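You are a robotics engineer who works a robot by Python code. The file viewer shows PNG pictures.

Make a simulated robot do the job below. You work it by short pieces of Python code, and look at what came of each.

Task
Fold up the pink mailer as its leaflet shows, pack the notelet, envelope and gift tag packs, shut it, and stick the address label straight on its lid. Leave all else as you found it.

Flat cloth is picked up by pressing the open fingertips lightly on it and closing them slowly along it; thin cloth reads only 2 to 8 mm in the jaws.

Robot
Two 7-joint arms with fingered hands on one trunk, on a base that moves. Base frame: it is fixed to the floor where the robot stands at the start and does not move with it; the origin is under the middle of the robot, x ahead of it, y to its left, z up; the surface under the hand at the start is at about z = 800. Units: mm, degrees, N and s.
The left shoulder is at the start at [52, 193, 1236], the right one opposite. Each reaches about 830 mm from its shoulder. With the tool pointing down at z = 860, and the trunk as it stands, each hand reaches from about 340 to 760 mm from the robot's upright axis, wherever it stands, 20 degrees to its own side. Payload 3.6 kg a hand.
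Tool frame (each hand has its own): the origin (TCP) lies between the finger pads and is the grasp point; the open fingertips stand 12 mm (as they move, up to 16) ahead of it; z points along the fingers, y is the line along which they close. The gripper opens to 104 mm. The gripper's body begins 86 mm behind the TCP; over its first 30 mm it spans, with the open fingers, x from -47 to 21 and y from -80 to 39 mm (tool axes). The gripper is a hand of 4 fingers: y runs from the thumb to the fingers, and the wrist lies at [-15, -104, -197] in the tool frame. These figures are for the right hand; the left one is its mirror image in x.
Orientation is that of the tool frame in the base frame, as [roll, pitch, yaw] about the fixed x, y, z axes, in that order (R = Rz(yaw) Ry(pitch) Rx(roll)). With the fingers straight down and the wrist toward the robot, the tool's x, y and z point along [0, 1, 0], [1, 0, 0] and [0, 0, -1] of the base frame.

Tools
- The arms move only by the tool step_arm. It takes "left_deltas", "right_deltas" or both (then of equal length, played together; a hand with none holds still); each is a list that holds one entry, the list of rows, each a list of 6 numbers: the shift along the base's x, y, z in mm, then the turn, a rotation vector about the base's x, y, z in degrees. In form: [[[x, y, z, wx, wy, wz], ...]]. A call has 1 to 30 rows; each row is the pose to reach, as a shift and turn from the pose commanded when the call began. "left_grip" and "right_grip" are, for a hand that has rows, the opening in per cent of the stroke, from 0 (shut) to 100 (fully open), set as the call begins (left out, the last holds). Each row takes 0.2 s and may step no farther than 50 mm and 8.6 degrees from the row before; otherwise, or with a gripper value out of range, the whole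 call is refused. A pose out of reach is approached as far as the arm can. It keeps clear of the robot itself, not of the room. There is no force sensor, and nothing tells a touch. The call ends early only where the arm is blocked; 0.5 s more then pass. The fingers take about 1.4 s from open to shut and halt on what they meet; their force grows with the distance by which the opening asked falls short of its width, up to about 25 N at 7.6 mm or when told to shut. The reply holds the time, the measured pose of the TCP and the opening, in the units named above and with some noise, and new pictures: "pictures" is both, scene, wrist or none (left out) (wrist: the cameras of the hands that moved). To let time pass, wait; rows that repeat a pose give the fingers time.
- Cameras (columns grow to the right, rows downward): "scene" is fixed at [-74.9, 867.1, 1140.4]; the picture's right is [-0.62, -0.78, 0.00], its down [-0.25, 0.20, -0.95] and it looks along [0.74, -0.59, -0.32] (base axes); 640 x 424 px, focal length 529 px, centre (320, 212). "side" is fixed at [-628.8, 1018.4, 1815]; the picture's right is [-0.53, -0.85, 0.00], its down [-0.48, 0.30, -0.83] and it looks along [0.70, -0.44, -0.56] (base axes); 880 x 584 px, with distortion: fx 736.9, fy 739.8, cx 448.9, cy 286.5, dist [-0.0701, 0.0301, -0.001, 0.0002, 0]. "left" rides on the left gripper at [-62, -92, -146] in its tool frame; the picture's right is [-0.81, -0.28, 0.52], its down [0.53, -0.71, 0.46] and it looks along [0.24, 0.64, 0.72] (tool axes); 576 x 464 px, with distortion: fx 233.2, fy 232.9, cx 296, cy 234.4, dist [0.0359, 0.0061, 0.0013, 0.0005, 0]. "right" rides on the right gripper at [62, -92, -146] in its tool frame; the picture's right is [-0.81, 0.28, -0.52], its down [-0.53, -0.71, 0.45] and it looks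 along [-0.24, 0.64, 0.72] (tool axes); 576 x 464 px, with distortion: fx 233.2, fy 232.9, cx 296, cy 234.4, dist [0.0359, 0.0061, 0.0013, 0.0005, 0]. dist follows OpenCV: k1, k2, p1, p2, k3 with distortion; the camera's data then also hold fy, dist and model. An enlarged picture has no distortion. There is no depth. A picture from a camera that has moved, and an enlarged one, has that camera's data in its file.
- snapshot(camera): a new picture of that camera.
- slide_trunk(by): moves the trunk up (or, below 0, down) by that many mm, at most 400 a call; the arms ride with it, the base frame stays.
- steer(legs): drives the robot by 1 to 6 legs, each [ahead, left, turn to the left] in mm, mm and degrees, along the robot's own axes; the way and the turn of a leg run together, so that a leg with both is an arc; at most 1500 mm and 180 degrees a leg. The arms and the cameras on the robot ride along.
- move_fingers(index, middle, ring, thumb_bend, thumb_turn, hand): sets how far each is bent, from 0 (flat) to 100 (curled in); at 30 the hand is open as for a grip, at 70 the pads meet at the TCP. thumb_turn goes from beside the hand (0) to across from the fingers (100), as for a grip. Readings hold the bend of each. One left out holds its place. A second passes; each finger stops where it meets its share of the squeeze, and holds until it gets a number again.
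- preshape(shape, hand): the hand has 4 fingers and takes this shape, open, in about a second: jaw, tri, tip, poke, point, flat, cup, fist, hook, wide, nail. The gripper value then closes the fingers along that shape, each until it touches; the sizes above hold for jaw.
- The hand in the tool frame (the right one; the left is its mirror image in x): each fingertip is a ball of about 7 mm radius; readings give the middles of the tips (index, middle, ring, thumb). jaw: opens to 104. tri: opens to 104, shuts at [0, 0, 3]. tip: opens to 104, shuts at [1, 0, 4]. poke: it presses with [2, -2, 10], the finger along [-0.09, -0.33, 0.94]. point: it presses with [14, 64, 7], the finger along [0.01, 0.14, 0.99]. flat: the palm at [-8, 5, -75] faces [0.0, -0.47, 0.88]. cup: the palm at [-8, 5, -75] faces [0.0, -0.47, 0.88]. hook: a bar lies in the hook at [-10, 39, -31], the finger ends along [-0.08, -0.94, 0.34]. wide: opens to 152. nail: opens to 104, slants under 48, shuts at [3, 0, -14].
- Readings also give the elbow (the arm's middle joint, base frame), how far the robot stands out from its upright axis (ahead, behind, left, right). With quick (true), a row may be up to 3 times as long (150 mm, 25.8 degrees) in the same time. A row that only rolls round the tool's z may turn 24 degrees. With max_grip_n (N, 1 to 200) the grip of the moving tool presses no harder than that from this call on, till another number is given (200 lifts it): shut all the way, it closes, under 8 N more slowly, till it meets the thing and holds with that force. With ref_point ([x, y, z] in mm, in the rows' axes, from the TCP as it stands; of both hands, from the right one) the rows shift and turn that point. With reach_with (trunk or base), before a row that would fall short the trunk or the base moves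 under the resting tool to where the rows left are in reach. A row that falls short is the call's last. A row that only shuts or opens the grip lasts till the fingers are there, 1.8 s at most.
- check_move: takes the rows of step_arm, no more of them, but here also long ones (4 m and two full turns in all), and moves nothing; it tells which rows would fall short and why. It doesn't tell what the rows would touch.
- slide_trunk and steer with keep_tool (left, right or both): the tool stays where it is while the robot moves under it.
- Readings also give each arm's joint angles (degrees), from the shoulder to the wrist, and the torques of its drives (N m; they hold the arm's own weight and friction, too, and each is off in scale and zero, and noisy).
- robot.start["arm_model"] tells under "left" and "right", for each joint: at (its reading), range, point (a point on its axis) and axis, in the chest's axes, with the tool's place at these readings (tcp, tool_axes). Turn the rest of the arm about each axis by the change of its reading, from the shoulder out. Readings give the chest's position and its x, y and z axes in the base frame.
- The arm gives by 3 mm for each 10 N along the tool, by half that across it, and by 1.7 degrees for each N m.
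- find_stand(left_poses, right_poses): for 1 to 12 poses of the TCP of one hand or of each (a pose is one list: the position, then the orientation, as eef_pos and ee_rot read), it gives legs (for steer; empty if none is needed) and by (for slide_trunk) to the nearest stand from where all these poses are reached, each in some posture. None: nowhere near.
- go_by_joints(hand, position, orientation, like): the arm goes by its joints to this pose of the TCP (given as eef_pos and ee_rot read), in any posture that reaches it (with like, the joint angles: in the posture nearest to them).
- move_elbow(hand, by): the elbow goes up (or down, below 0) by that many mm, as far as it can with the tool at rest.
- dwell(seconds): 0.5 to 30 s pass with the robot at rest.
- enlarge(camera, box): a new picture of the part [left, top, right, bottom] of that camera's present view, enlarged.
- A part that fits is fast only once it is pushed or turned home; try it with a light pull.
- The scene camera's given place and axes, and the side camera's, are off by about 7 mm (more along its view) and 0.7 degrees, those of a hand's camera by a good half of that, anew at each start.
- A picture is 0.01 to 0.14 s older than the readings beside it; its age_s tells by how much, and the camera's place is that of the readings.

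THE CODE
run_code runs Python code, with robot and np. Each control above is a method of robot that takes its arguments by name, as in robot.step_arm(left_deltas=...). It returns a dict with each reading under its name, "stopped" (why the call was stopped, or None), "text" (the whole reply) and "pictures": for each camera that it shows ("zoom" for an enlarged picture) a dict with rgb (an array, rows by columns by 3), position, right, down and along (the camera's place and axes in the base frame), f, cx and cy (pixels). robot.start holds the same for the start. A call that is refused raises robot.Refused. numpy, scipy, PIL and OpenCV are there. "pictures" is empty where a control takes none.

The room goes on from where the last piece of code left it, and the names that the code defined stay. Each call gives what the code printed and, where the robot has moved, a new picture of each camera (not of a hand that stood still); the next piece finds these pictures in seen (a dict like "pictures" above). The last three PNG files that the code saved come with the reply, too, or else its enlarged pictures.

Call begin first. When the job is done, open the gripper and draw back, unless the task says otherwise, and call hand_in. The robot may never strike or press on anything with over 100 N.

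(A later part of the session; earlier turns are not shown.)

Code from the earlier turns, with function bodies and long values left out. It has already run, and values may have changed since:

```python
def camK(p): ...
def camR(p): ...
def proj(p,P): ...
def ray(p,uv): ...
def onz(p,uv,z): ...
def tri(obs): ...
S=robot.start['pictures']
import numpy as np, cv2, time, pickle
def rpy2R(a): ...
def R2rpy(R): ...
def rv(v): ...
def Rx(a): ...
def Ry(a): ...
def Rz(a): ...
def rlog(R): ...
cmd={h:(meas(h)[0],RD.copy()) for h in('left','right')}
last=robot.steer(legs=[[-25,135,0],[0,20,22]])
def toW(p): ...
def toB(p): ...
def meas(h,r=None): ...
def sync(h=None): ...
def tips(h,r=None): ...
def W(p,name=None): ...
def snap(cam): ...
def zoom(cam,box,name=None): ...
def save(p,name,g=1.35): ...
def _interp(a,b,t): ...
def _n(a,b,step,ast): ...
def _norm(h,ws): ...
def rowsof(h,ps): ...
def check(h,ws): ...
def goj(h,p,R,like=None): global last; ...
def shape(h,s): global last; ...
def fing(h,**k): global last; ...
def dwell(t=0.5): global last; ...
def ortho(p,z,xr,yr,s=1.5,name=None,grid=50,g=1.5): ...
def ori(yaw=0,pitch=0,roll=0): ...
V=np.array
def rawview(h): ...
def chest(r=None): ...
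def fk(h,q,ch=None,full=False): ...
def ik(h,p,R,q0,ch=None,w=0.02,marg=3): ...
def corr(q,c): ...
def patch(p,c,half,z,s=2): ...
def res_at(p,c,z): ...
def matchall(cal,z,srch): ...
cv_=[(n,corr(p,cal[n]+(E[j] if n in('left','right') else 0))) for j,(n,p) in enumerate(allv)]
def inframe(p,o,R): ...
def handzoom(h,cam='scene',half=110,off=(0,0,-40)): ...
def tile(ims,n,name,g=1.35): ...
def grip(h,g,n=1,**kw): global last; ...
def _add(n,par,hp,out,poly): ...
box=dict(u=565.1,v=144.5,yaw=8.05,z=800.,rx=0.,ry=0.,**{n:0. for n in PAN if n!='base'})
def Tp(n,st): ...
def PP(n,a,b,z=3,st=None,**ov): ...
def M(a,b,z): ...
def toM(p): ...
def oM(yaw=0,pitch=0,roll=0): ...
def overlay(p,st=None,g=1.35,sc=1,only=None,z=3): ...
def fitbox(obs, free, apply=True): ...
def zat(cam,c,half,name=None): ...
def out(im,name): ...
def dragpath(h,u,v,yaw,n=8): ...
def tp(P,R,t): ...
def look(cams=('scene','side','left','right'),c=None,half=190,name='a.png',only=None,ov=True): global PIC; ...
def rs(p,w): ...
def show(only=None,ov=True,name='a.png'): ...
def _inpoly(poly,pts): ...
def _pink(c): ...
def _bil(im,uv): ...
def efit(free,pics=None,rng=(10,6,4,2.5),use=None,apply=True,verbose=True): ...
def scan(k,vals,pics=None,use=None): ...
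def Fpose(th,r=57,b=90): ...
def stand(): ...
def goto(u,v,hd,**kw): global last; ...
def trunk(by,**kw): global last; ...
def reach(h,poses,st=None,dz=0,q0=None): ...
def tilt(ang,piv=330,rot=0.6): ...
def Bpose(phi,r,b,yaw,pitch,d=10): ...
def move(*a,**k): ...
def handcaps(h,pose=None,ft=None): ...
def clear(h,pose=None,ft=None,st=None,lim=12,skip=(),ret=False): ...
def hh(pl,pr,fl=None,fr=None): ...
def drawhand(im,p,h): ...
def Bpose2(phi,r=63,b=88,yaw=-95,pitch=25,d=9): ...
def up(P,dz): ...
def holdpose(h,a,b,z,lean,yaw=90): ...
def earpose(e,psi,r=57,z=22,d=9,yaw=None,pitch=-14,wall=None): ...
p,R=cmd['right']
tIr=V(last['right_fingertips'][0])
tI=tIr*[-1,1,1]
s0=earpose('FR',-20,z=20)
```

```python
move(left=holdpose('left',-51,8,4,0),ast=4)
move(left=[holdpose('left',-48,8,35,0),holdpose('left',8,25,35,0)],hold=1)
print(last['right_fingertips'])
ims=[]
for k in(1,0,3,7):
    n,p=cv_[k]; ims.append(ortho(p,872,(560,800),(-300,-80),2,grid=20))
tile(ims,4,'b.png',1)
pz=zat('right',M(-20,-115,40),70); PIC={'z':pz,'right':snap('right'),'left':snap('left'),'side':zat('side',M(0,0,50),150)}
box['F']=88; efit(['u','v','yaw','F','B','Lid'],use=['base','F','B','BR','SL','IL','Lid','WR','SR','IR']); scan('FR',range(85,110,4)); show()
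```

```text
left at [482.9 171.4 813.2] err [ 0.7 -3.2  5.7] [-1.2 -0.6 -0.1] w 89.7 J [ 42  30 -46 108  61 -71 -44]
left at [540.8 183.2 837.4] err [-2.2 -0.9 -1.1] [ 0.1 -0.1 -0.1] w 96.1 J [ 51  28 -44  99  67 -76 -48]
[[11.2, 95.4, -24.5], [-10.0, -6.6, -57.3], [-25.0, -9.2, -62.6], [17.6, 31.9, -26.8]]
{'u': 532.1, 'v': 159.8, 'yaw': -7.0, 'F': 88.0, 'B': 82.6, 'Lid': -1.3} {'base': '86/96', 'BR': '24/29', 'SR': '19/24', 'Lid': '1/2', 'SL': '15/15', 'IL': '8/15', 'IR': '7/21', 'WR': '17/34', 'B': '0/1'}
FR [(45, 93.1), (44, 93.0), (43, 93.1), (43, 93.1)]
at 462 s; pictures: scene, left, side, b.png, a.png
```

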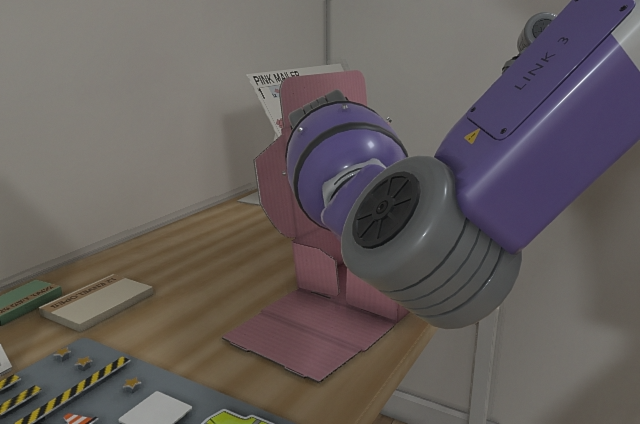

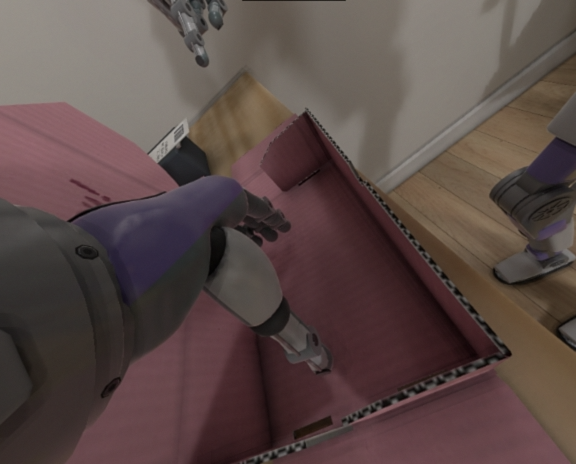

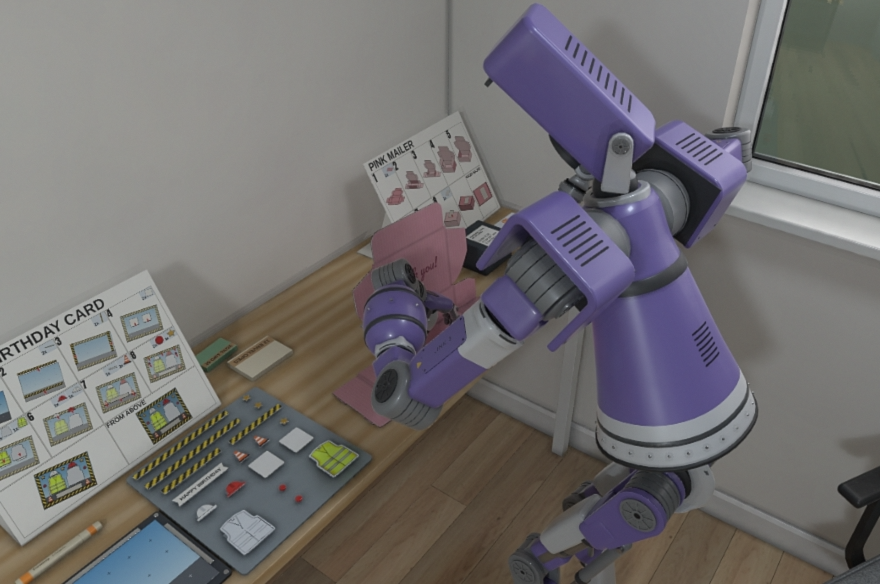

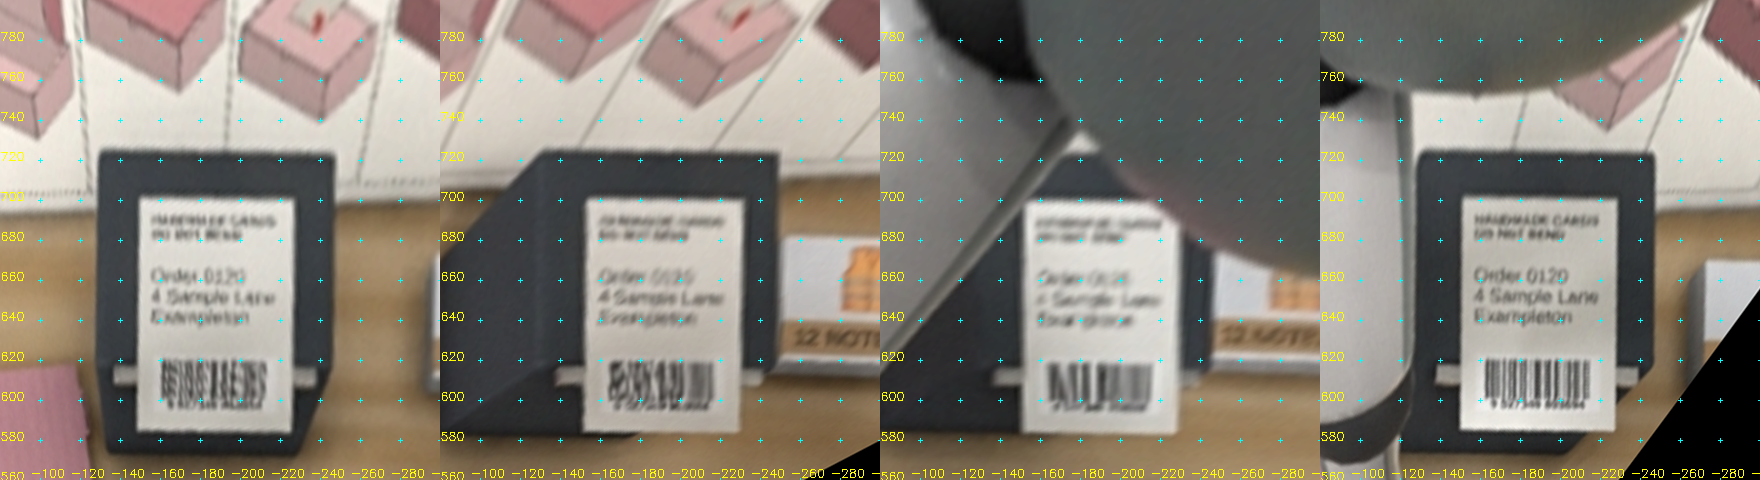

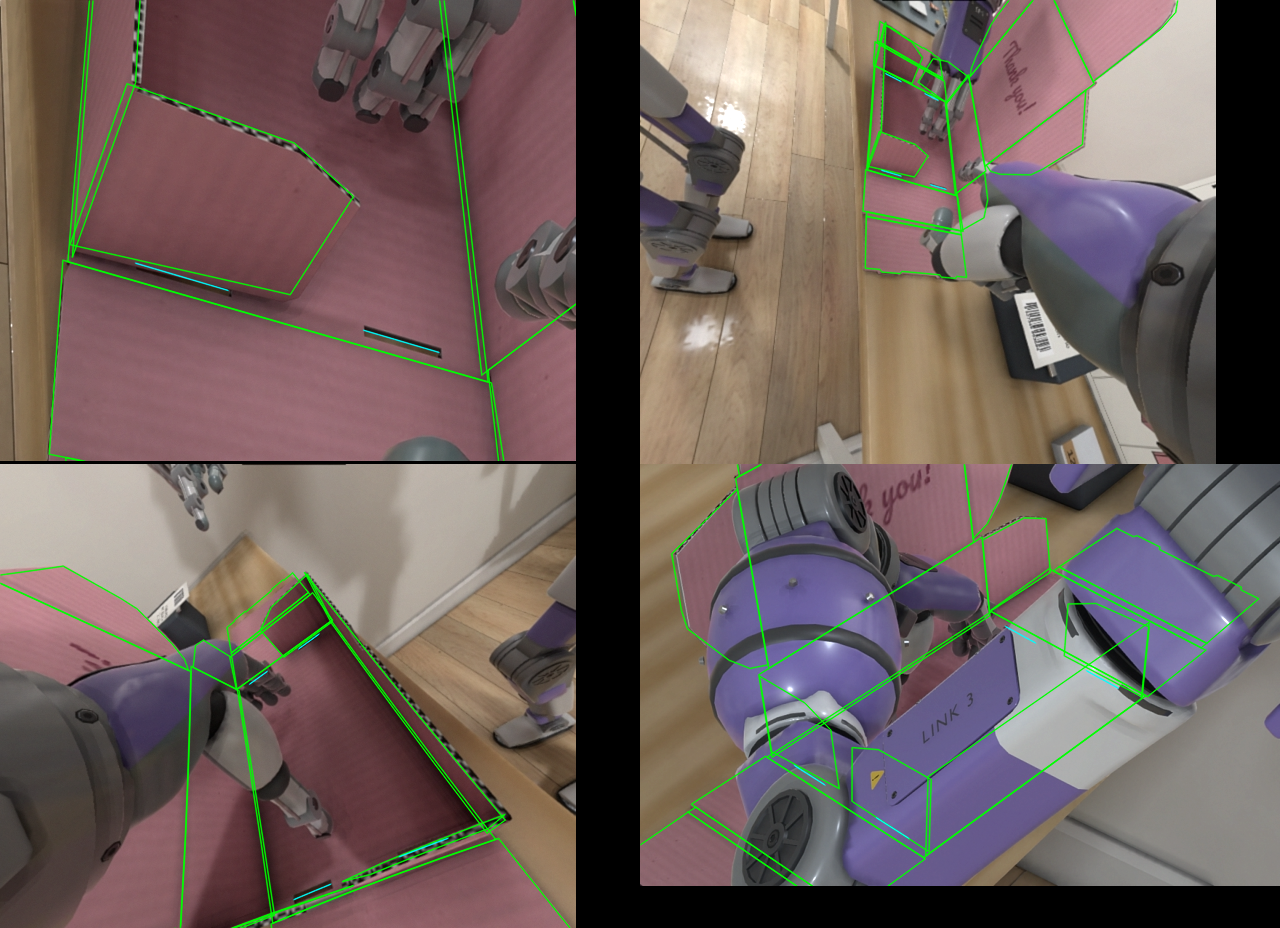

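```python
OBS={'disp':((612,-249,800),(727,-127,871)),'label':((582,-231,866),(702,-148,874))}
def obsclear(h,pose=None,ft=None):
    caps=handcaps(h,pose,ft);t=np.linspace(0,1,9)[:,None]
    X=np.concatenate([a+(b-a)*t for n,a,b,r1,r2 in caps]);r=np.concatenate([(r1+(r2-r1)*t)[:,0] for n,a,b,r1,r2 in caps]);nm=[c[0] for c in caps for _ in range(9)]
    o=[]
    for k,(lo,hi) in OBS.items():
        d=np.linalg.norm(np.maximum(np.maximum(V(lo)-X,X-V(hi)),0),axis=1)-r;i=d.argmin();o.append('%s-%s:%d'%(k,nm[i],d[i]))
    return ' '.join(o)
tIr=V(last['right_fingertips'][0]); tI=tIr*[-1,1,1]
for pitch in(-14,-22):
  for P in (up(earpose('BR',-22,r=68,d=15,z=26,pitch=pitch),70),earpose('BR',-22,r=68,d=15,z=26,pitch=pitch),earpose('BR',-12,pitch=pitch),earpose('BR',5,pitch=pitch),earpose('BR',20,pitch=pitch)):
    print(pitch,obsclear('right',P),clear('right',P,lim=15))
```

```text
-14 disp-t2:41 label-t2:51 
-14 disp-t1:-7 label-t1:12 table-i3:14
-14 disp-t1:-2 label-t1:17 BR-i2:10 BR-i1:10 BR-i3:11 table-i3:13
-14 disp-r2:6 label-t1:16 BR-i2:-7 BR-i3:-6 BR-i1:-4 SR-i3:9 table-i3:15
-14 disp-r2:8 label-t1:19 BR-i2:2 BR-i3:3 BR-i1:3 SR-i3:10
-22 disp-t2:53 label-t2:62 
-22 disp-t1:8 label-t1:23 table-i3:14
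-22 disp-t1:11 label-t1:28 BR-i2:9 BR-i1:9 BR-i3:11 table-i3:13
-22 disp-m2:13 label-t1:27 BR-i2:-8 BR-i3:-6 BR-i1:-5 SR-i3:9 table-i3:15
-22 disp-r2:18 label-t1:31 BR-i2:3 BR-i3:3 BR-i1:3 SR-i3:10
at 462 s; pictures: none, as the robot has not moved
```

```python
def pathclear(h,ws,lim=8,st=None,skip=(),ft=None):
    cur=cmd[h];best={};ob={}
    for w in _norm(h,ws):
        n=_n(cur,w,15,8)
        for k in range(1,n+1):
            P=_interp(cur,w,k/n)
            for key,v in clear(h,P,ft,st,lim,skip,ret=True).items(): best[key]=min(best.get(key,99),v)
            for s in obsclear(h,P,ft).split():
                a,v=s.split(':');a=a.split('-')[0];ob[a]=min(ob.get(a,999),int(v))
        cur=w
    return ' '.join('%s-%s:%d'%(a,b,v) for (a,b),v in sorted(best.items(),key=lambda x:x[1])),ob
def brp(p,**k): return earpose('BR',p,pitch=np.interp(p,[15,60],[-25,-14]),**k)
ws=[tp(M(60,-215,120),oM(85,-20),tIr),up(brp(-22,r=66,d=15,z=26),70),brp(-22,r=62,d=15,z=26),brp(-16)]
print(pathclear('right',ws,15))
move(left=holdpose('left',10,28,30,0))
move(left=holdpose('left',10,28,4,0),step=8,hold=1)
move(right=ws,step=25,hold=1)
move(right=[brp(p) for p in range(-8,46,8)],hold=2)
box['BR']=36
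look(c=M(20,-110,40),half=120,name='b.png'); efit(['u','v','yaw','B'],use=['base','F','B','FR','SL','IL','Lid','WR','SR','IR']);scan('BR',range(10,52,6)); show(name='b.png')
if abs(box['yaw']+7.2)<3:
    move(right=[brp(p,z=21) for p in list(range(48,117,8))+[118,123]],hold=2)
    print(toM(tips('right'))[0])
    move(right=[brp(p,z=21) for p in(112,100,90,75,55)])
    move(right=[brp(60,r=65,d=35,z=30),tp(M(-20,-225,125),oM(65,-5),tIr)],hold=1)
    box['BR']=88
    PIC={'z':zat('right',M(0,-115,40),80),'right':snap('right'),'left':snap('left'),'side':zat('side',M(0,0,50),150)}
    efit(['u','v','yaw','B'],use=['base','F','B','FR','SL','IL','Lid','WR','SR','IR']); scan('BR',range(72,100,5)); show()
```

```text
('table-i3:12 BR-i2:12 BR-i1:12 BR-i3:14', {'disp': 17, 'label': 34})
left at [541.7 184.7 832.5] err [-3.7 -1.7 -1. ] [-0.  -0.1  0. ] w 96.1 J [ 50  28 -44  98  67 -75 -49]
left at [543.1 184.2 813. ] err [-2.3 -2.1  5.5] [-1.  -0.4 -0.1] w 94.9 J [ 49  27 -44  95  67 -72 -52]
right at [ 627.7 -116.7  835.4] err [ 0.8 -0.7 -2. ] [ 0.  -0.1  0.1] w 50.6 J [ 74  33 -53  63  68 -85 -78]
right at [ 563.4 -109.6  832.2] err [-1.4 -0.8 -1.7] [-0.2  0.1  0.1] w 51.2 J [ 64  44 -49  83  75 -82 -68]
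{'u': 534.9, 'v': 159.2, 'yaw': -6.9, 'B': 87.9} {'base': '46/56', 'B': '1/2', 'WR': '15/27', 'F': '10/10', 'SL': '3/3', 'FR': '34/38', 'IR': '9/22', 'SR': '8/11'}
BR [(29, 42.2), (16, 42.8), (13, 40.3), (9, 33.3)]
right at [519.9 -29.8 819. ] err [-1.9  0.8 -3.5] [-0.2 -0.2  0. ] w 50.1 J [ 52  46 -47 101  67 -72 -38]
[ 24.4 -92.7  18. ]
right at [550.3 -99.5 821.6] err [-1.6 -0.9 -2.8] [ 0.3 -0.   0.3] w 54.5 J [ 59  46 -47  85  77 -79 -68]
right at [ 444.1 -150.3  910.5] err [-2.  -0.2  1.6] [-0.1 -0.1  0. ] w 50.7 J [ 34  84 -32 114 100 -51 -48]
{'u': 532.7, 'v': 156.5, 'yaw': -7.1, 'B': 86.6} {'base': '25/46', 'FR': '19/39', 'SR': '29/31', 'IR': '12/18', 'WR': '40/58', 'B': '1/1', 'Lid': '2/2', 'SL': '10/14', 'IL': '8/9', 'F': '9/9'}
BR [(40, 84.6), (39, 84.3), (26, 83.6), (23, 88.3)]
at 481 s; pictures: scene, right, left, side, b.png, a.png
```

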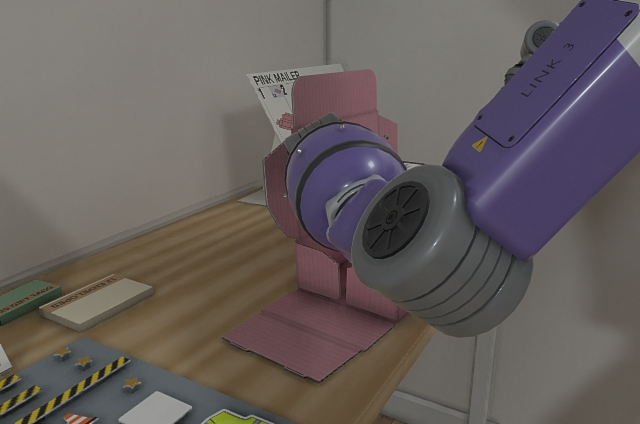

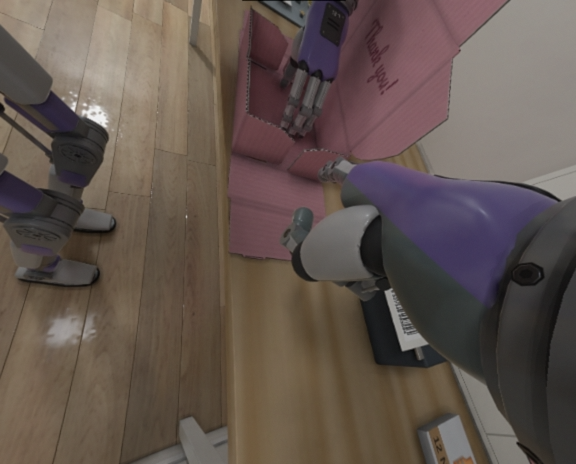

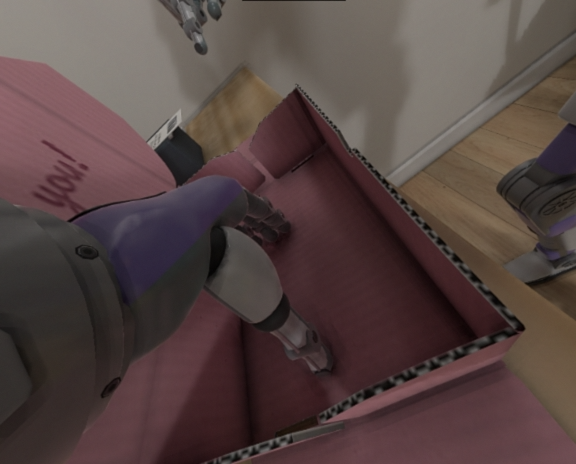

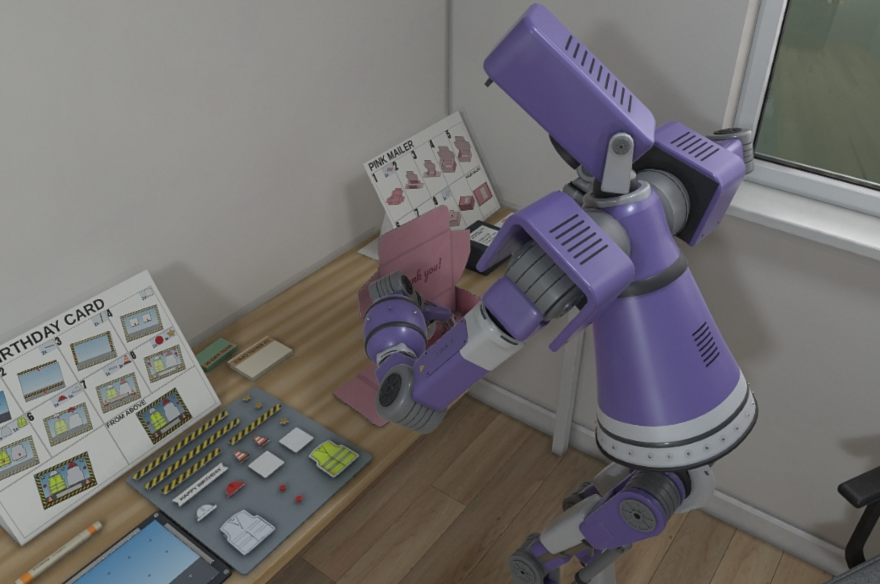

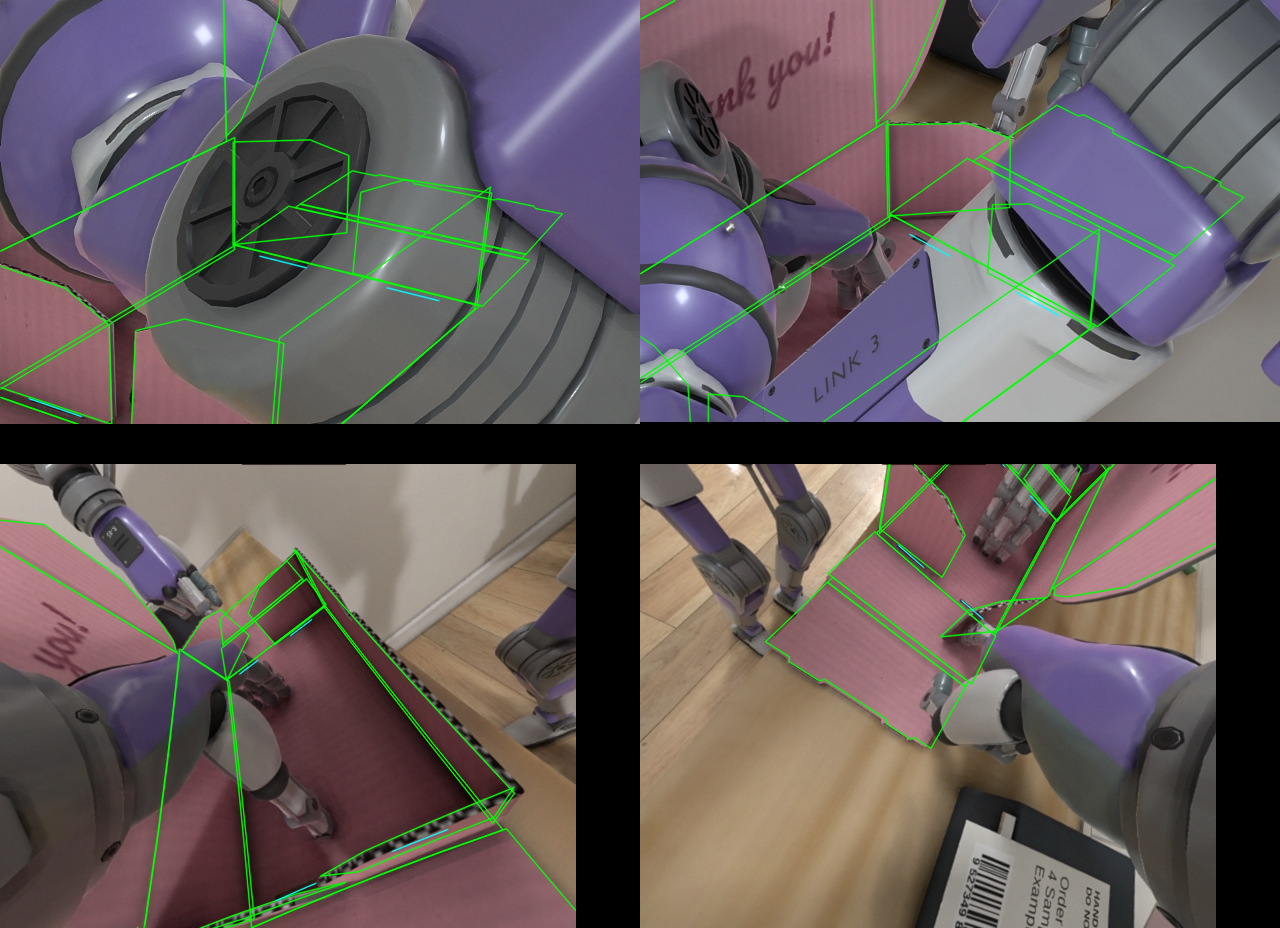

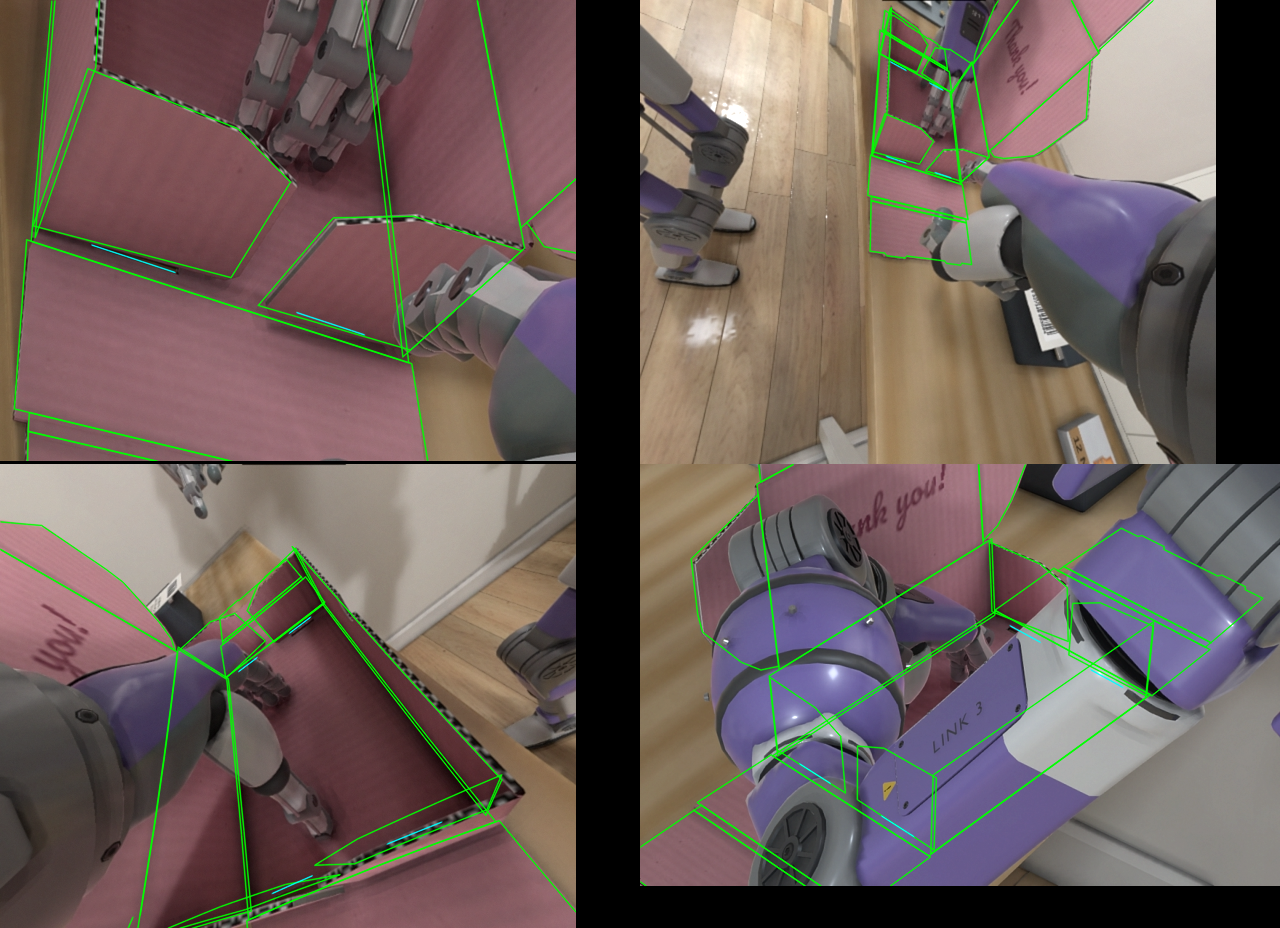

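```python
box.update(u=532.3,v=159.5,yaw=-7.1,BR=87)
move(left=[holdpose('left',10,28,22,0),holdpose('left',-50,0,20,0)],step=20)
move(left=holdpose('left',-61,0,20,0),step=6)
move(right=((400,-190,980),ori(50,5)))
goto(80,165,-2,keep_tool='left')
move(left=holdpose('left',-61,0,20,0))
move(left=dragpath('left',464,160,-1,10),step=10,hold=2)
box.update(u=464,v=160,yaw=-1)
move(left=holdpose('left',5,0,30,0),step=20,hold=1)
shape('right','flat'); fing('right',index=0,middle=0,ring=0,thumb_turn=0,thumb_bend=20); dwell(2)
look(c=M(0,0,60),half=190);efit(['u','v','yaw'],rng=(15,10,6));efit(['u','v','yaw','F','B','Lid']);show();print(last['right_fingertips'])
```

```text
left at [480.8 166.2 824.7] err [-1.9  0.5  1.2] [-0.1 -0.3 -0. ] w 96.9 J [ 44  29 -47 109  60 -73 -40]
left at [470.7 167.4 822.7] err [-1.   0.4 -0.8] [-0.2 -0.2 -0. ] w 96.9 J [ 43  29 -47 111  59 -73 -39]
right at [ 399.2 -188.6  979.6] err [-0.8  1.4 -0.4] [-0.1  0.1 -0.2] w 50.7 J [ 45 111 -54 119 147 -35 -83]
stand [ 79.6 166.4  -1.9] None []
left at [471.8 166.2 822.9] err [ 0.1 -0.9 -0.6] [ 0.1 -0.   0.1] w 96.9 J [ 50  27 -47  99  66 -75 -50]
left at [403.3 160.6 824.8] err [ 0.3 -0.5  1.3] [ 0.2 -0.1  0.1] w 95.5 J [ 40  31 -48 116  56 -72 -35]
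left at [469.2 157.6 834.9] err [ 0.2 -2.4  1.4] [ 0.2 -0.   0.1] w 95.8 J [ 49  26 -46 103  62 -74 -41]
right flat [1.0, 2.0, 5.0, 34.0, 17.0] [[11.8, 95.7, -24.9], [-10.2, 102.8, -17.0], [-33.1, 91.8, -16.9], [40.6, 56.2, -46.7]]
right [1.0, 0.0, 0.0, 33.0, 5.0] [[11.8, 95.7, -24.9], [-11.6, 104.5, -17.9], [-32.2, 100.0, -27.2], [73.1, 37.0, -51.7]]
{'u': 467.4, 'v': 162.1, 'yaw': -4.0} {'base': '34/83', 'F': '0/2', 'B': '1/3', 'Lid': '1/4', 'Tuck': '8/42', 'FL': '31/44', 'BL': '22/31', 'SL': '37/42', 'TL': '1/4', 'IL': '39/49', 'WL': '15/66', 'BR': '11/38', 'FR': '12/32', 'SR': '9/9', 'IR': '5/39', 'WR': '34/53', 'TR': '0/1'}
{'u': 467.8, 'v': 161.7, 'yaw': -3.9, 'F': 88.9, 'B': 86.2, 'Lid': 0.3} {'base': '35/54', 'F': '2/2', 'Tuck': '25/26', 'FL': '28/43', 'BL': '26/29', 'SL': '39/40', 'TL': '3/3', 'IL': '34/48', 'WL': '20/43', 'FR': '21/28', 'BR': '10/23', 'SR': '6/8', 'WR': '23/33', 'IR': '9/26', 'Lid': '1/2'}
[[11.8, 95.7, -24.9], [-11.1, 103.0, -14.4], [-33.0, 99.6, -25.8], [107.3, -34.3, -84.2]]
at 497 s; pictures: scene, right, left, side, a.png
```

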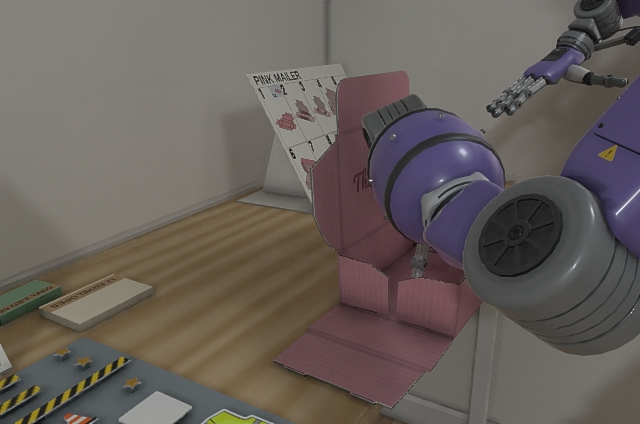

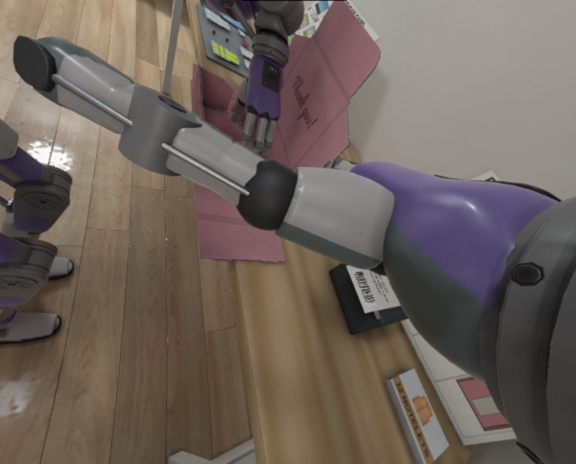

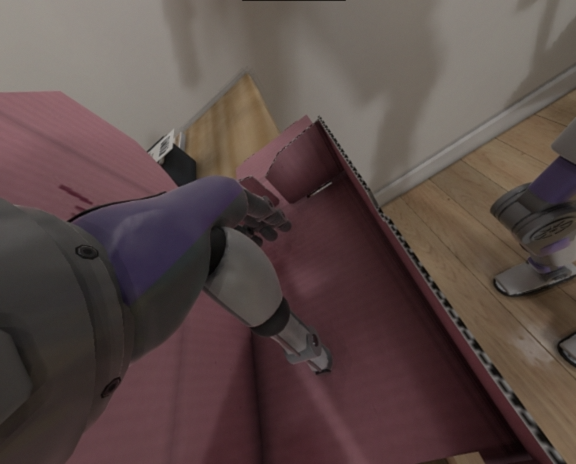

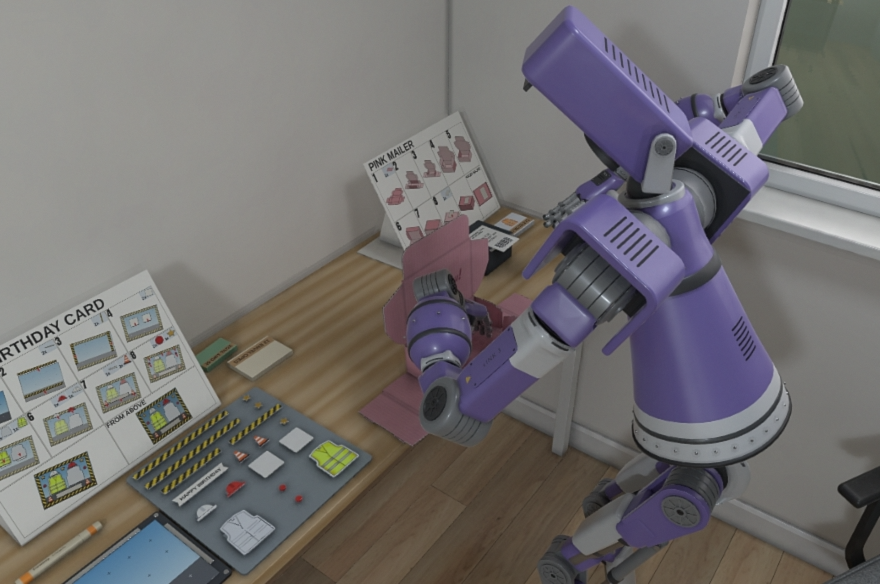

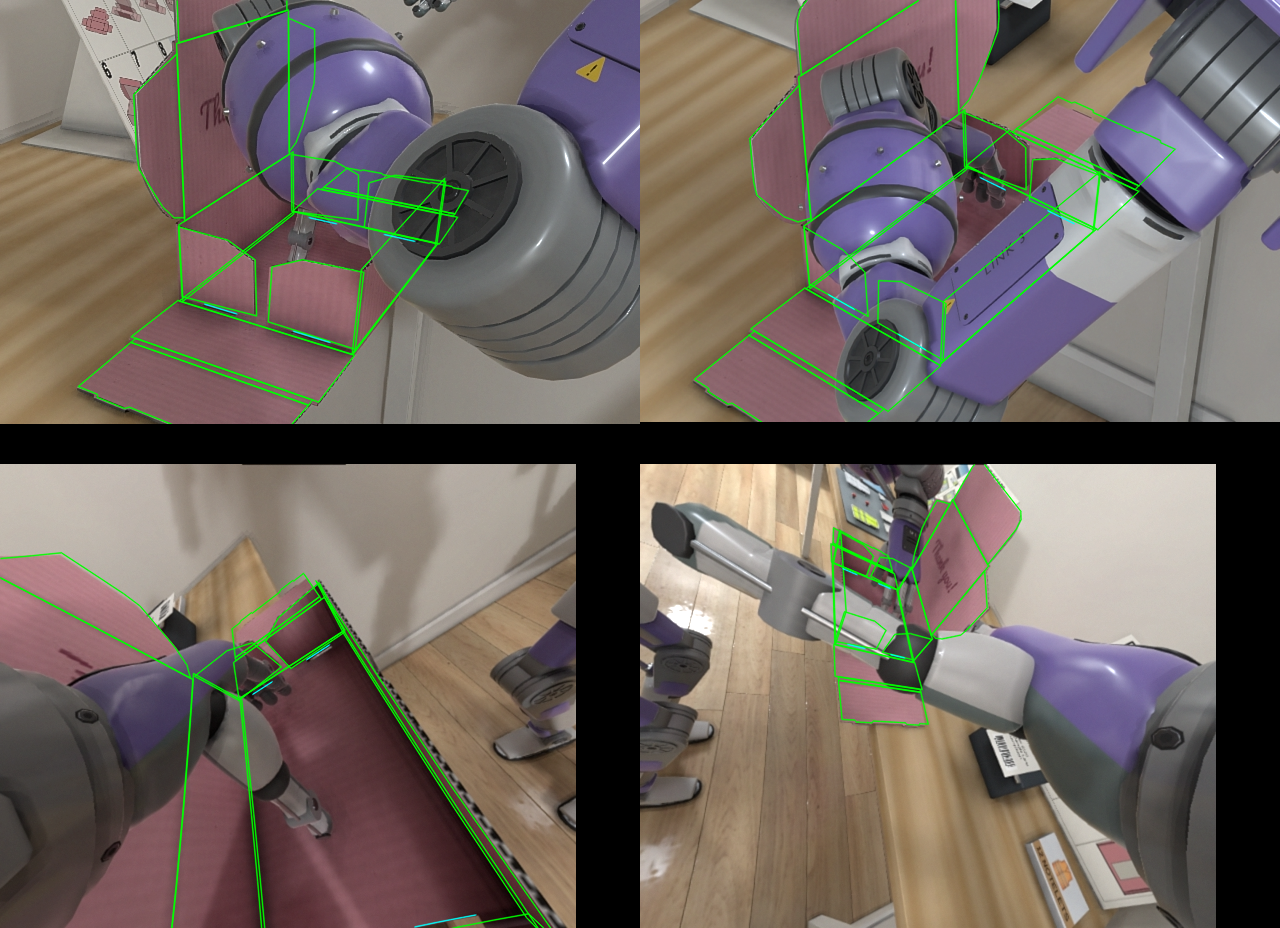

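```python
def elbow(h,by):
    global last
    last=robot.move_elbow(hand=h,by=by); print(h,'elbow',toW(last[h+'_elbow']),np.round(last[h+'_joint angles']).astype(int),last['stopped'])
print(toW(last['right_elbow']))
tM=V(last['right_fingertips'][1])
move(right=tp(V([385,-150,900]),ori(60,15),tM))
elbow('right',-250)
move(left=holdpose('left',8,40,30,0))
move(left=holdpose('left',8,40,3.5,0),step=8,hold=1)
def Spose(side,sig,r=96,a=None,yaw=None,pitch=None,d=9):
    s=1 if side=='L' else -1
    a=np.interp(sig,[15,50],[-56,-8]) if a is None else a
    yaw=np.interp(sig,[15,50],[72,88]) if yaw is None else yaw
    pitch=np.interp(sig,[5,45,90],[33,22,15]) if pitch is None else pitch
    return tp(PP('S'+side,a,s*(119+r),1.5-d,**{'S'+side:sig}),oM(-s*yaw,pitch),V([abs(tM[0])*s,tM[1],tM[2]]))
P0=Spose('R',-7); P00=(P0[0]+P0[1]@V([0,-.766,-.643])*75+[0,0,-8],P0[1])
ws=[up(P00,60),P00,P0]
print(pathclear('right',ws,15)); reach('right',ws+[Spose('R',s) for s in(30,60,90)])
```

```text
[  91.8 -326.9 1327.1]
right at [ 330.  -229.2  861.4] err [ 2.5 -1.8  2. ] [ 0.1 -0.1  0. ] w 158.9 J [  85  101 -112  102  165  -44 -124]
right elbow [  10.8 -229.9 1028. ] [ 169  142 -140  101  100  -87  -84] None
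left at [479.1 200.4 834.8] err [ 0.5 -0.6  1.3] [ 0.1 -0.3 -0.1] w 95.8 J [ 48  31 -43 102  69 -75 -49]
left at [479.5 199.8 812.4] err [ 0.9 -1.2  5.4] [-1.1 -0.6  0. ] w 95.0 J [ 47  31 -44  99  69 -72 -53]
('IR-r2:-1 IR-r1:-1 IR-m2:2 IR-m1:2 IR-r3:5 IR-m3:6 table-r3:11 IR-i2:12 IR-i3:12 IR-i1:14', {'disp': 201, 'label': 178})
right tcp [ 329.9 -185.   774.3] err 71.6 [ 167  144 -144   90  110  -88 -104] elbow [  -0.2 -220.1 1025.6] wrist [ 229.1 -382.9  957. ]
right tcp [ 329.9 -185.   714.3] err 114.8 [ 167  144 -144   84  108  -88 -109] elbow [  -0.2 -220.1 1025.6] wrist [ 212.6 -396.4  939.4]
right tcp [ 357.7 -115.9  713.1] err 161.4 [ 161  144 -144  101  108  -80  -99] elbow [ -23.  -219.3 1039.7] wrist [ 228.2 -350.2  980.1]
right tcp [ 385.1 -122.2  783.9] err 117.9 [ 166  144 -144  107  104  -83  -93] elbow [  -4.7 -220.  1028.2] wrist [ 261.7 -331.8 1011.9]
right tcp [ 427.2 -102.5  832.3] err 124.9 [ 167  144 -144  117  101  -80  -89] elbow [  -0.2 -220.1 1025.6] wrist [ 277.9 -296.3 1050.8]
right tcp [430.  -59.4 857.3] err 131.8 [ 167  144 -144  126   99  -80  -80] elbow [  -0.2 -220.1 1025.6] wrist [ 280.6 -264.1 1080.4]
at 507 s; pictures: scene, right, left, side
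```

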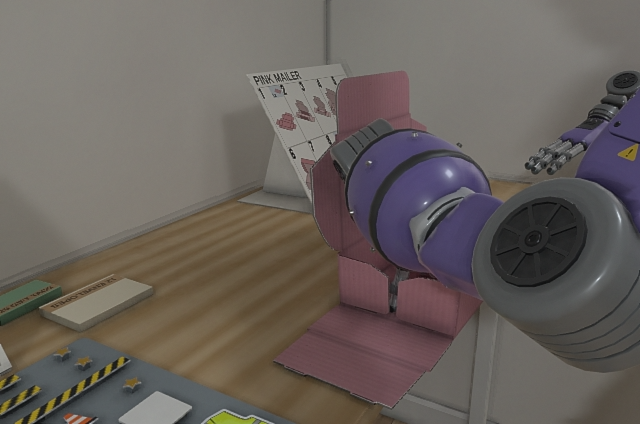

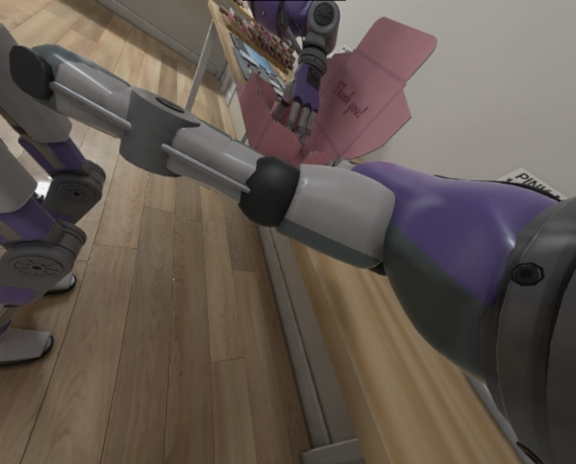

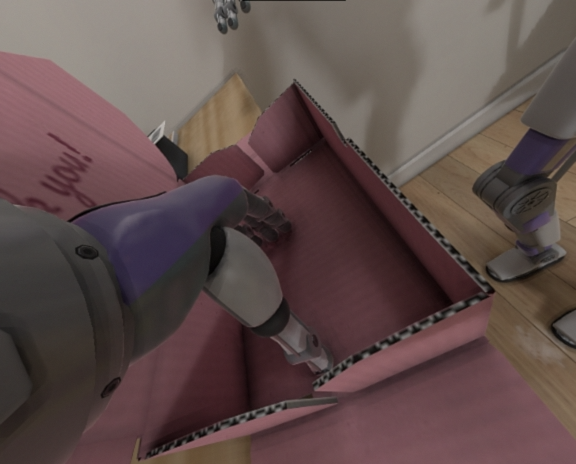

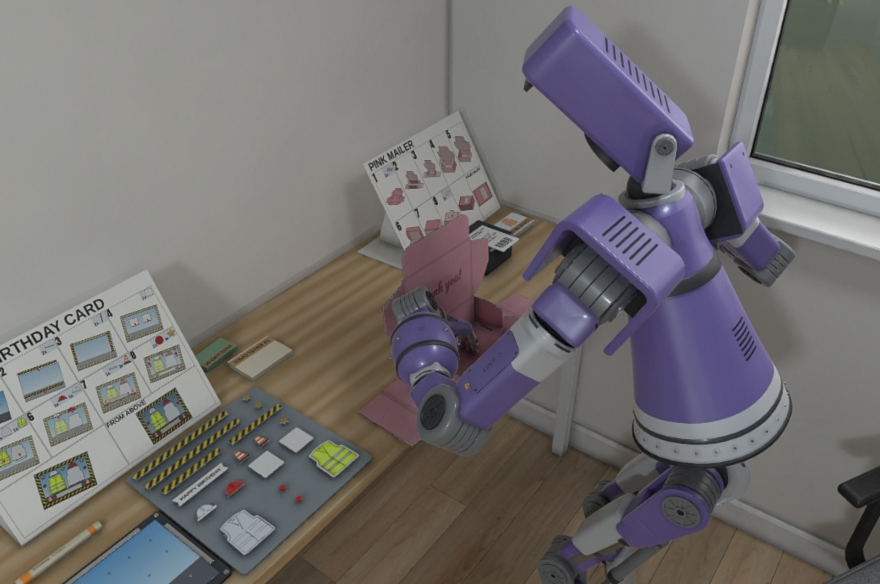

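```python
q0=V(last['right_joint angles'])
print('wall',onz(W(S['side'],'side'),[[590,455],[700,510],[790,550]],0))
def sweep(q0,q1):
    for t in np.linspace(0,1,7):
        p,R,pts=fk('right',q0+(q1-q0)*t,full=True); print('  t%.2f'%t,'tcp',p,'elbow',pts[3],'wrist',pts[5])
for P in (cmd['right'],(V([330,-150,1000.]),ori(45,10))):
    qa,e=ik('right',*P,q0); qb,e2=ik('right',*P,[-5,45,25,110,90,-80,-60]); print(P[0],qa,e,qb,e2); sweep(qa,qb)
```

```text
wall [[ 392.7 -467.4    0. ]
 [  12.1 -459.5    0. ]
 [-259.  -470.8    0. ]]
[ 327.5 -227.4  859.4] [ 167.   140.3 -141.5  101.   101.4  -84.5  -84.6] 0.0010291850922953263 [-11.5  38.3  39.2 101.   99.9 -86.5 -84.2] 0.00666470096221441
  t0.00 tcp [ 327.5 -227.4  859.4] elbow [   6.4 -236.4 1037.6] wrist [ 264.6 -366.5 1023. ]
  t0.17 tcp [ 278.2 -380.4  961.2] elbow [ -15.2 -298.1 1164.5] wrist [ 241.  -432.2 1175.6]
  t0.33 tcp [ 353.8 -398.  1051.2] elbow [  52.9 -332.3 1247.7] wrist [ 333.8 -396.5 1274. ]
  t0.50 tcp [ 451.2 -311.7 1045.6] elbow [ 144.4 -339.5 1240.2] wrist [ 431.8 -320.2 1268.3]
  t0.67 tcp [ 483.7 -207.7  987.3] elbow [ 184.5 -323.2 1158.3] wrist [ 467.1 -276.3 1199.6]
  t0.83 tcp [ 447.1 -171.2  922.3] elbow [ 134.1 -286.5 1064.4] wrist [ 420.6 -300.7 1102.9]
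  t1.00 tcp [ 327.5 -227.4  859.4] elbow [   9.  -230.8 1030.5] wrist [ 264.6 -366.5 1023. ]
[ 330. -150. 1000.] [ 164.9  143.2 -125.8  138.5   94.4  -85.1  -38.1] 0.012750086574407762 [-14.   36.1  54.1 138.5  94.1 -86.3 -38. ] 0.008007704489504696
  t0.00 tcp [ 330. -150. 1000.] elbow [  -9.5 -228.2 1039.1] wrist [ 243.7 -257.6 1176.1]
  t0.17 tcp [ 297.6 -251.1 1053.4] elbow [ -28.7 -293.  1172.9] wrist [ 242.6 -264.8 1269.9]
  t0.33 tcp [ 346.6 -243.7 1104. ] elbow [  45.2 -329.9 1258.4] wrist [ 301.2 -209.9 1320.5]
  t0.50 tcp [ 401.4 -161.5 1099.1] elbow [ 141.1 -339.6 1247.9] wrist [ 348.5 -149.6 1316.2]
  t0.67 tcp [ 415.1  -81.8 1075.2] elbow [ 180.6 -324.6 1160.6] wrist [ 362.7 -137.4 1285.5]
  t0.83 tcp [ 399.1  -74.  1047.4] elbow [ 124.5 -286.5 1064.1] wrist [ 338.3 -186.1 1231.2]
  t1.00 tcp [ 330. -150. 1000.] elbow [  -6.9 -225.7 1034.9] wrist [ 243.7 -257.6 1176.2]
at 507 s; pictures: none, as the robot has not moved
```

```python
move(right=(V([330,-160,990.]),ori(45,10)),soft=True)
goj('right',V([340,-150,1000.]),ori(45,10),like=[-14,36,54,138,94,-86,-38])
P00=(P0[0]+P0[1]@V([0,-.766,-.643])*68+[0,0,-8],P0[1]); P0=Spose('R',-9)
ws=[up(P00,80),P00,P0]
print(pathclear('right',ws,15)); reach('right',ws+[Spose('R',s) for s in(30,60,90)]); print(check('right',ws)[:400])
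```

```text
right at [ 331.8 -160.   990.9] err [1.8 0.  0.9] [-0.2  0.1 -0. ] w 158.8 J [ 139  131 -121  136  102  -61  -44]
right goj None [ 340.1 -149.5 1000.4] [0.1 0.5 0.4] [-0.1 -0.3 -0.1] [-12  38  52 138  93 -85 -37]
('IR-r2:4 IR-r1:4 IR-m2:5 IR-m1:5 IR-m3:8 IR-r3:10 table-r3:11 IR-i2:14 IR-i3:15', {'disp': 201, 'label': 181})
right tcp [ 332.5 -178.5  793.4] err 0.0 [   4   27   34   79   99 -101 -104] elbow [  61.1 -181.7  972.4] wrist [ 273.6 -365.1  902. ]
right tcp [ 332.5 -178.5  713.4] err 0.0 [  12   27   28   56   94  -99 -121] elbow [ 101.8 -182.6  966.7] wrist [ 273.6 -365.1  822. ]
right tcp [ 357.8 -115.1  709.8] err 0.0 [  11   20   25   68   91  -94 -115] elbow [  93.3 -146.2  949.9] wrist [ 298.9 -301.7  818.4]
right tcp [ 385.1 -122.2  783.9] err 0.0 [ 12  25  23  85  89 -97 -98] elbow [  99.  -168.5  959.4] wrist [ 352.7 -300.6  915. ]
right tcp [ 427.2 -102.5  832.3] err 0.0 [  22   28   15   91   84 -102  -88] elbow [ 149.1 -182.4  967. ] wrist [ 425.1 -267.9  983. ]
right tcp [430.  -59.4 857.3] err 0.0 [  22   26   11  103   79 -101  -76] elbow [ 149.5 -169.5  960.2] wrist [ 429.2 -212.1 1020.8]
every row is in reach
right fingertips at the last pose, as now bent (base frame): [[362.0, 96.0, 783.0], [385.0, 107.0, 784.0], [407.0, 99.0, 783.0], [267.0, -47.0, 761.0]]
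at 517 s; pictures: scene, right, left, side
```

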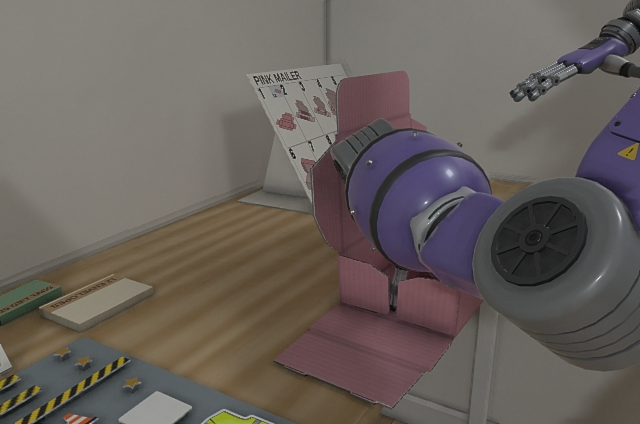

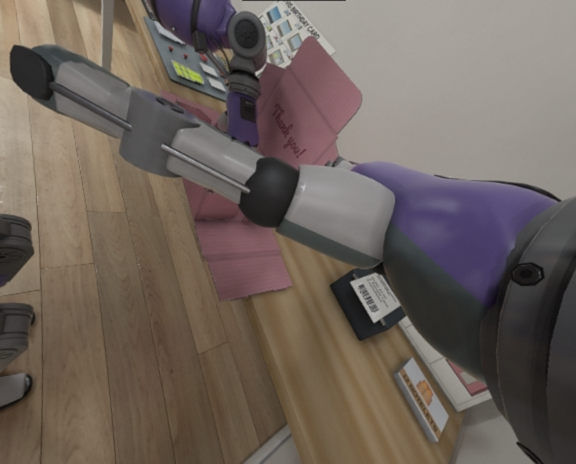

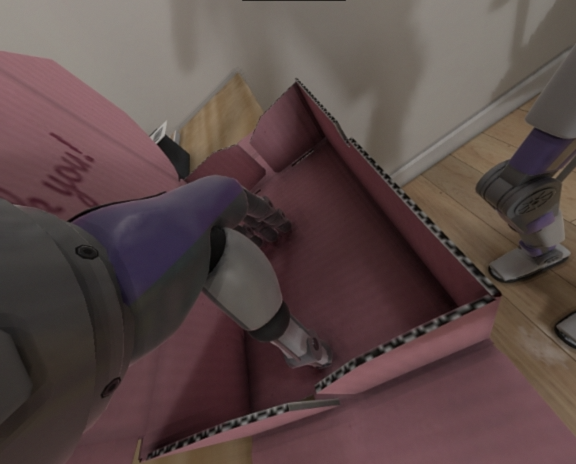

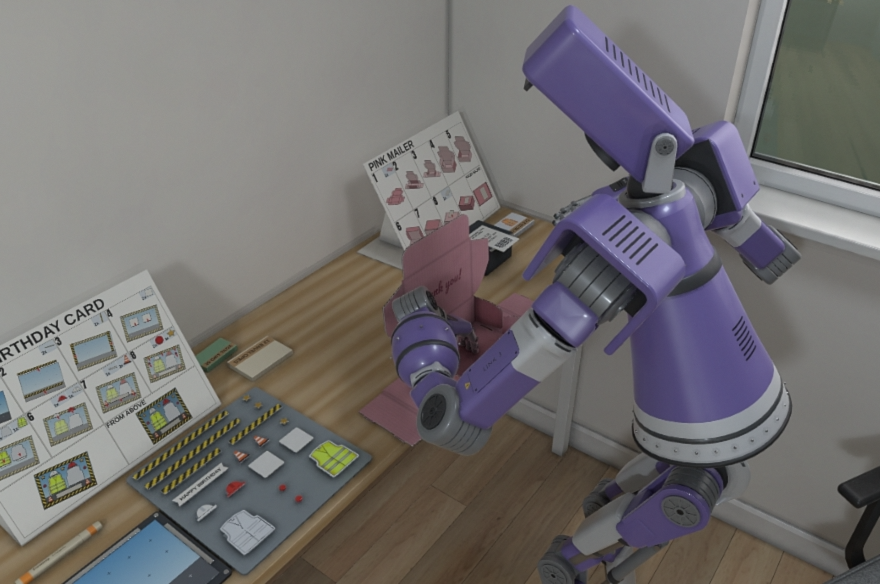

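```python
print(toM(tips('left')))
move(right=ws,step=25,hold=1)
move(right=[Spose('R',s) for s in range(-3,52,6)],step=14,hold=1)
box.update(SR=45,TR=5,IR=5)
look(cams=('left','right'),name='b.png'); efit(['u','v','yaw'],use=['base','F','B','FR','BR','Lid','WR'])
move(right=[Spose('R',s) for s in range(57,94,6)],step=14,hold=2)
box.update(SR=86,TR=8,IR=8)
look(c=M(0,-100,70),half=130)
print(toM(tips('right')),toM(tips('left')))
```

```text
[[  5.4 -20.7  11.3]
 [ 22.4 -22.   10.6]
 [ 37.9 -21.1  14. ]
 [  9.2  93.4   9.5]]
right at [ 359.3 -114.7  710.2] err [1.5 0.4 0.4] [ 0.1 -0.   0. ] w 158.8 J [  10   23   20   67   96  -90 -115]
right at [ 426.2 -114.4  818.4] err [-0.3 -1.5 -2. ] [-0.3  0.  -0.1] w 159.4 J [ 21  34  10  86  91 -96 -92]
{'u': 468.5, 'v': 158.7, 'yaw': -3.4} {'base': '3/14', 'F': '8/8', 'B': '0/1', 'FR': '14/18', 'BR': '7/14', 'WR': '19/23', 'Lid': '1/2'}
right at [434.3 -58.5 857.2] err [ 1.3 -0.9 -0.4] [ 0.3 -0.  -0.1] w 159.4 J [ 22  32   5 102  85 -94 -76]
[[ -30.4 -132.   105.5]
 [  -3.9 -124.9  100.3]
 [  14.4 -132.3  106.4]
 [-131.4 -272.2  128.2]] [[  4.3 -18.2  11.1]
 [ 20.8 -18.5  10.2]
 [ 36.8 -18.9  13.8]
 [ 10.2  95.5  10.3]]
at 531 s; pictures: scene, right, side, b.png, a.png
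```

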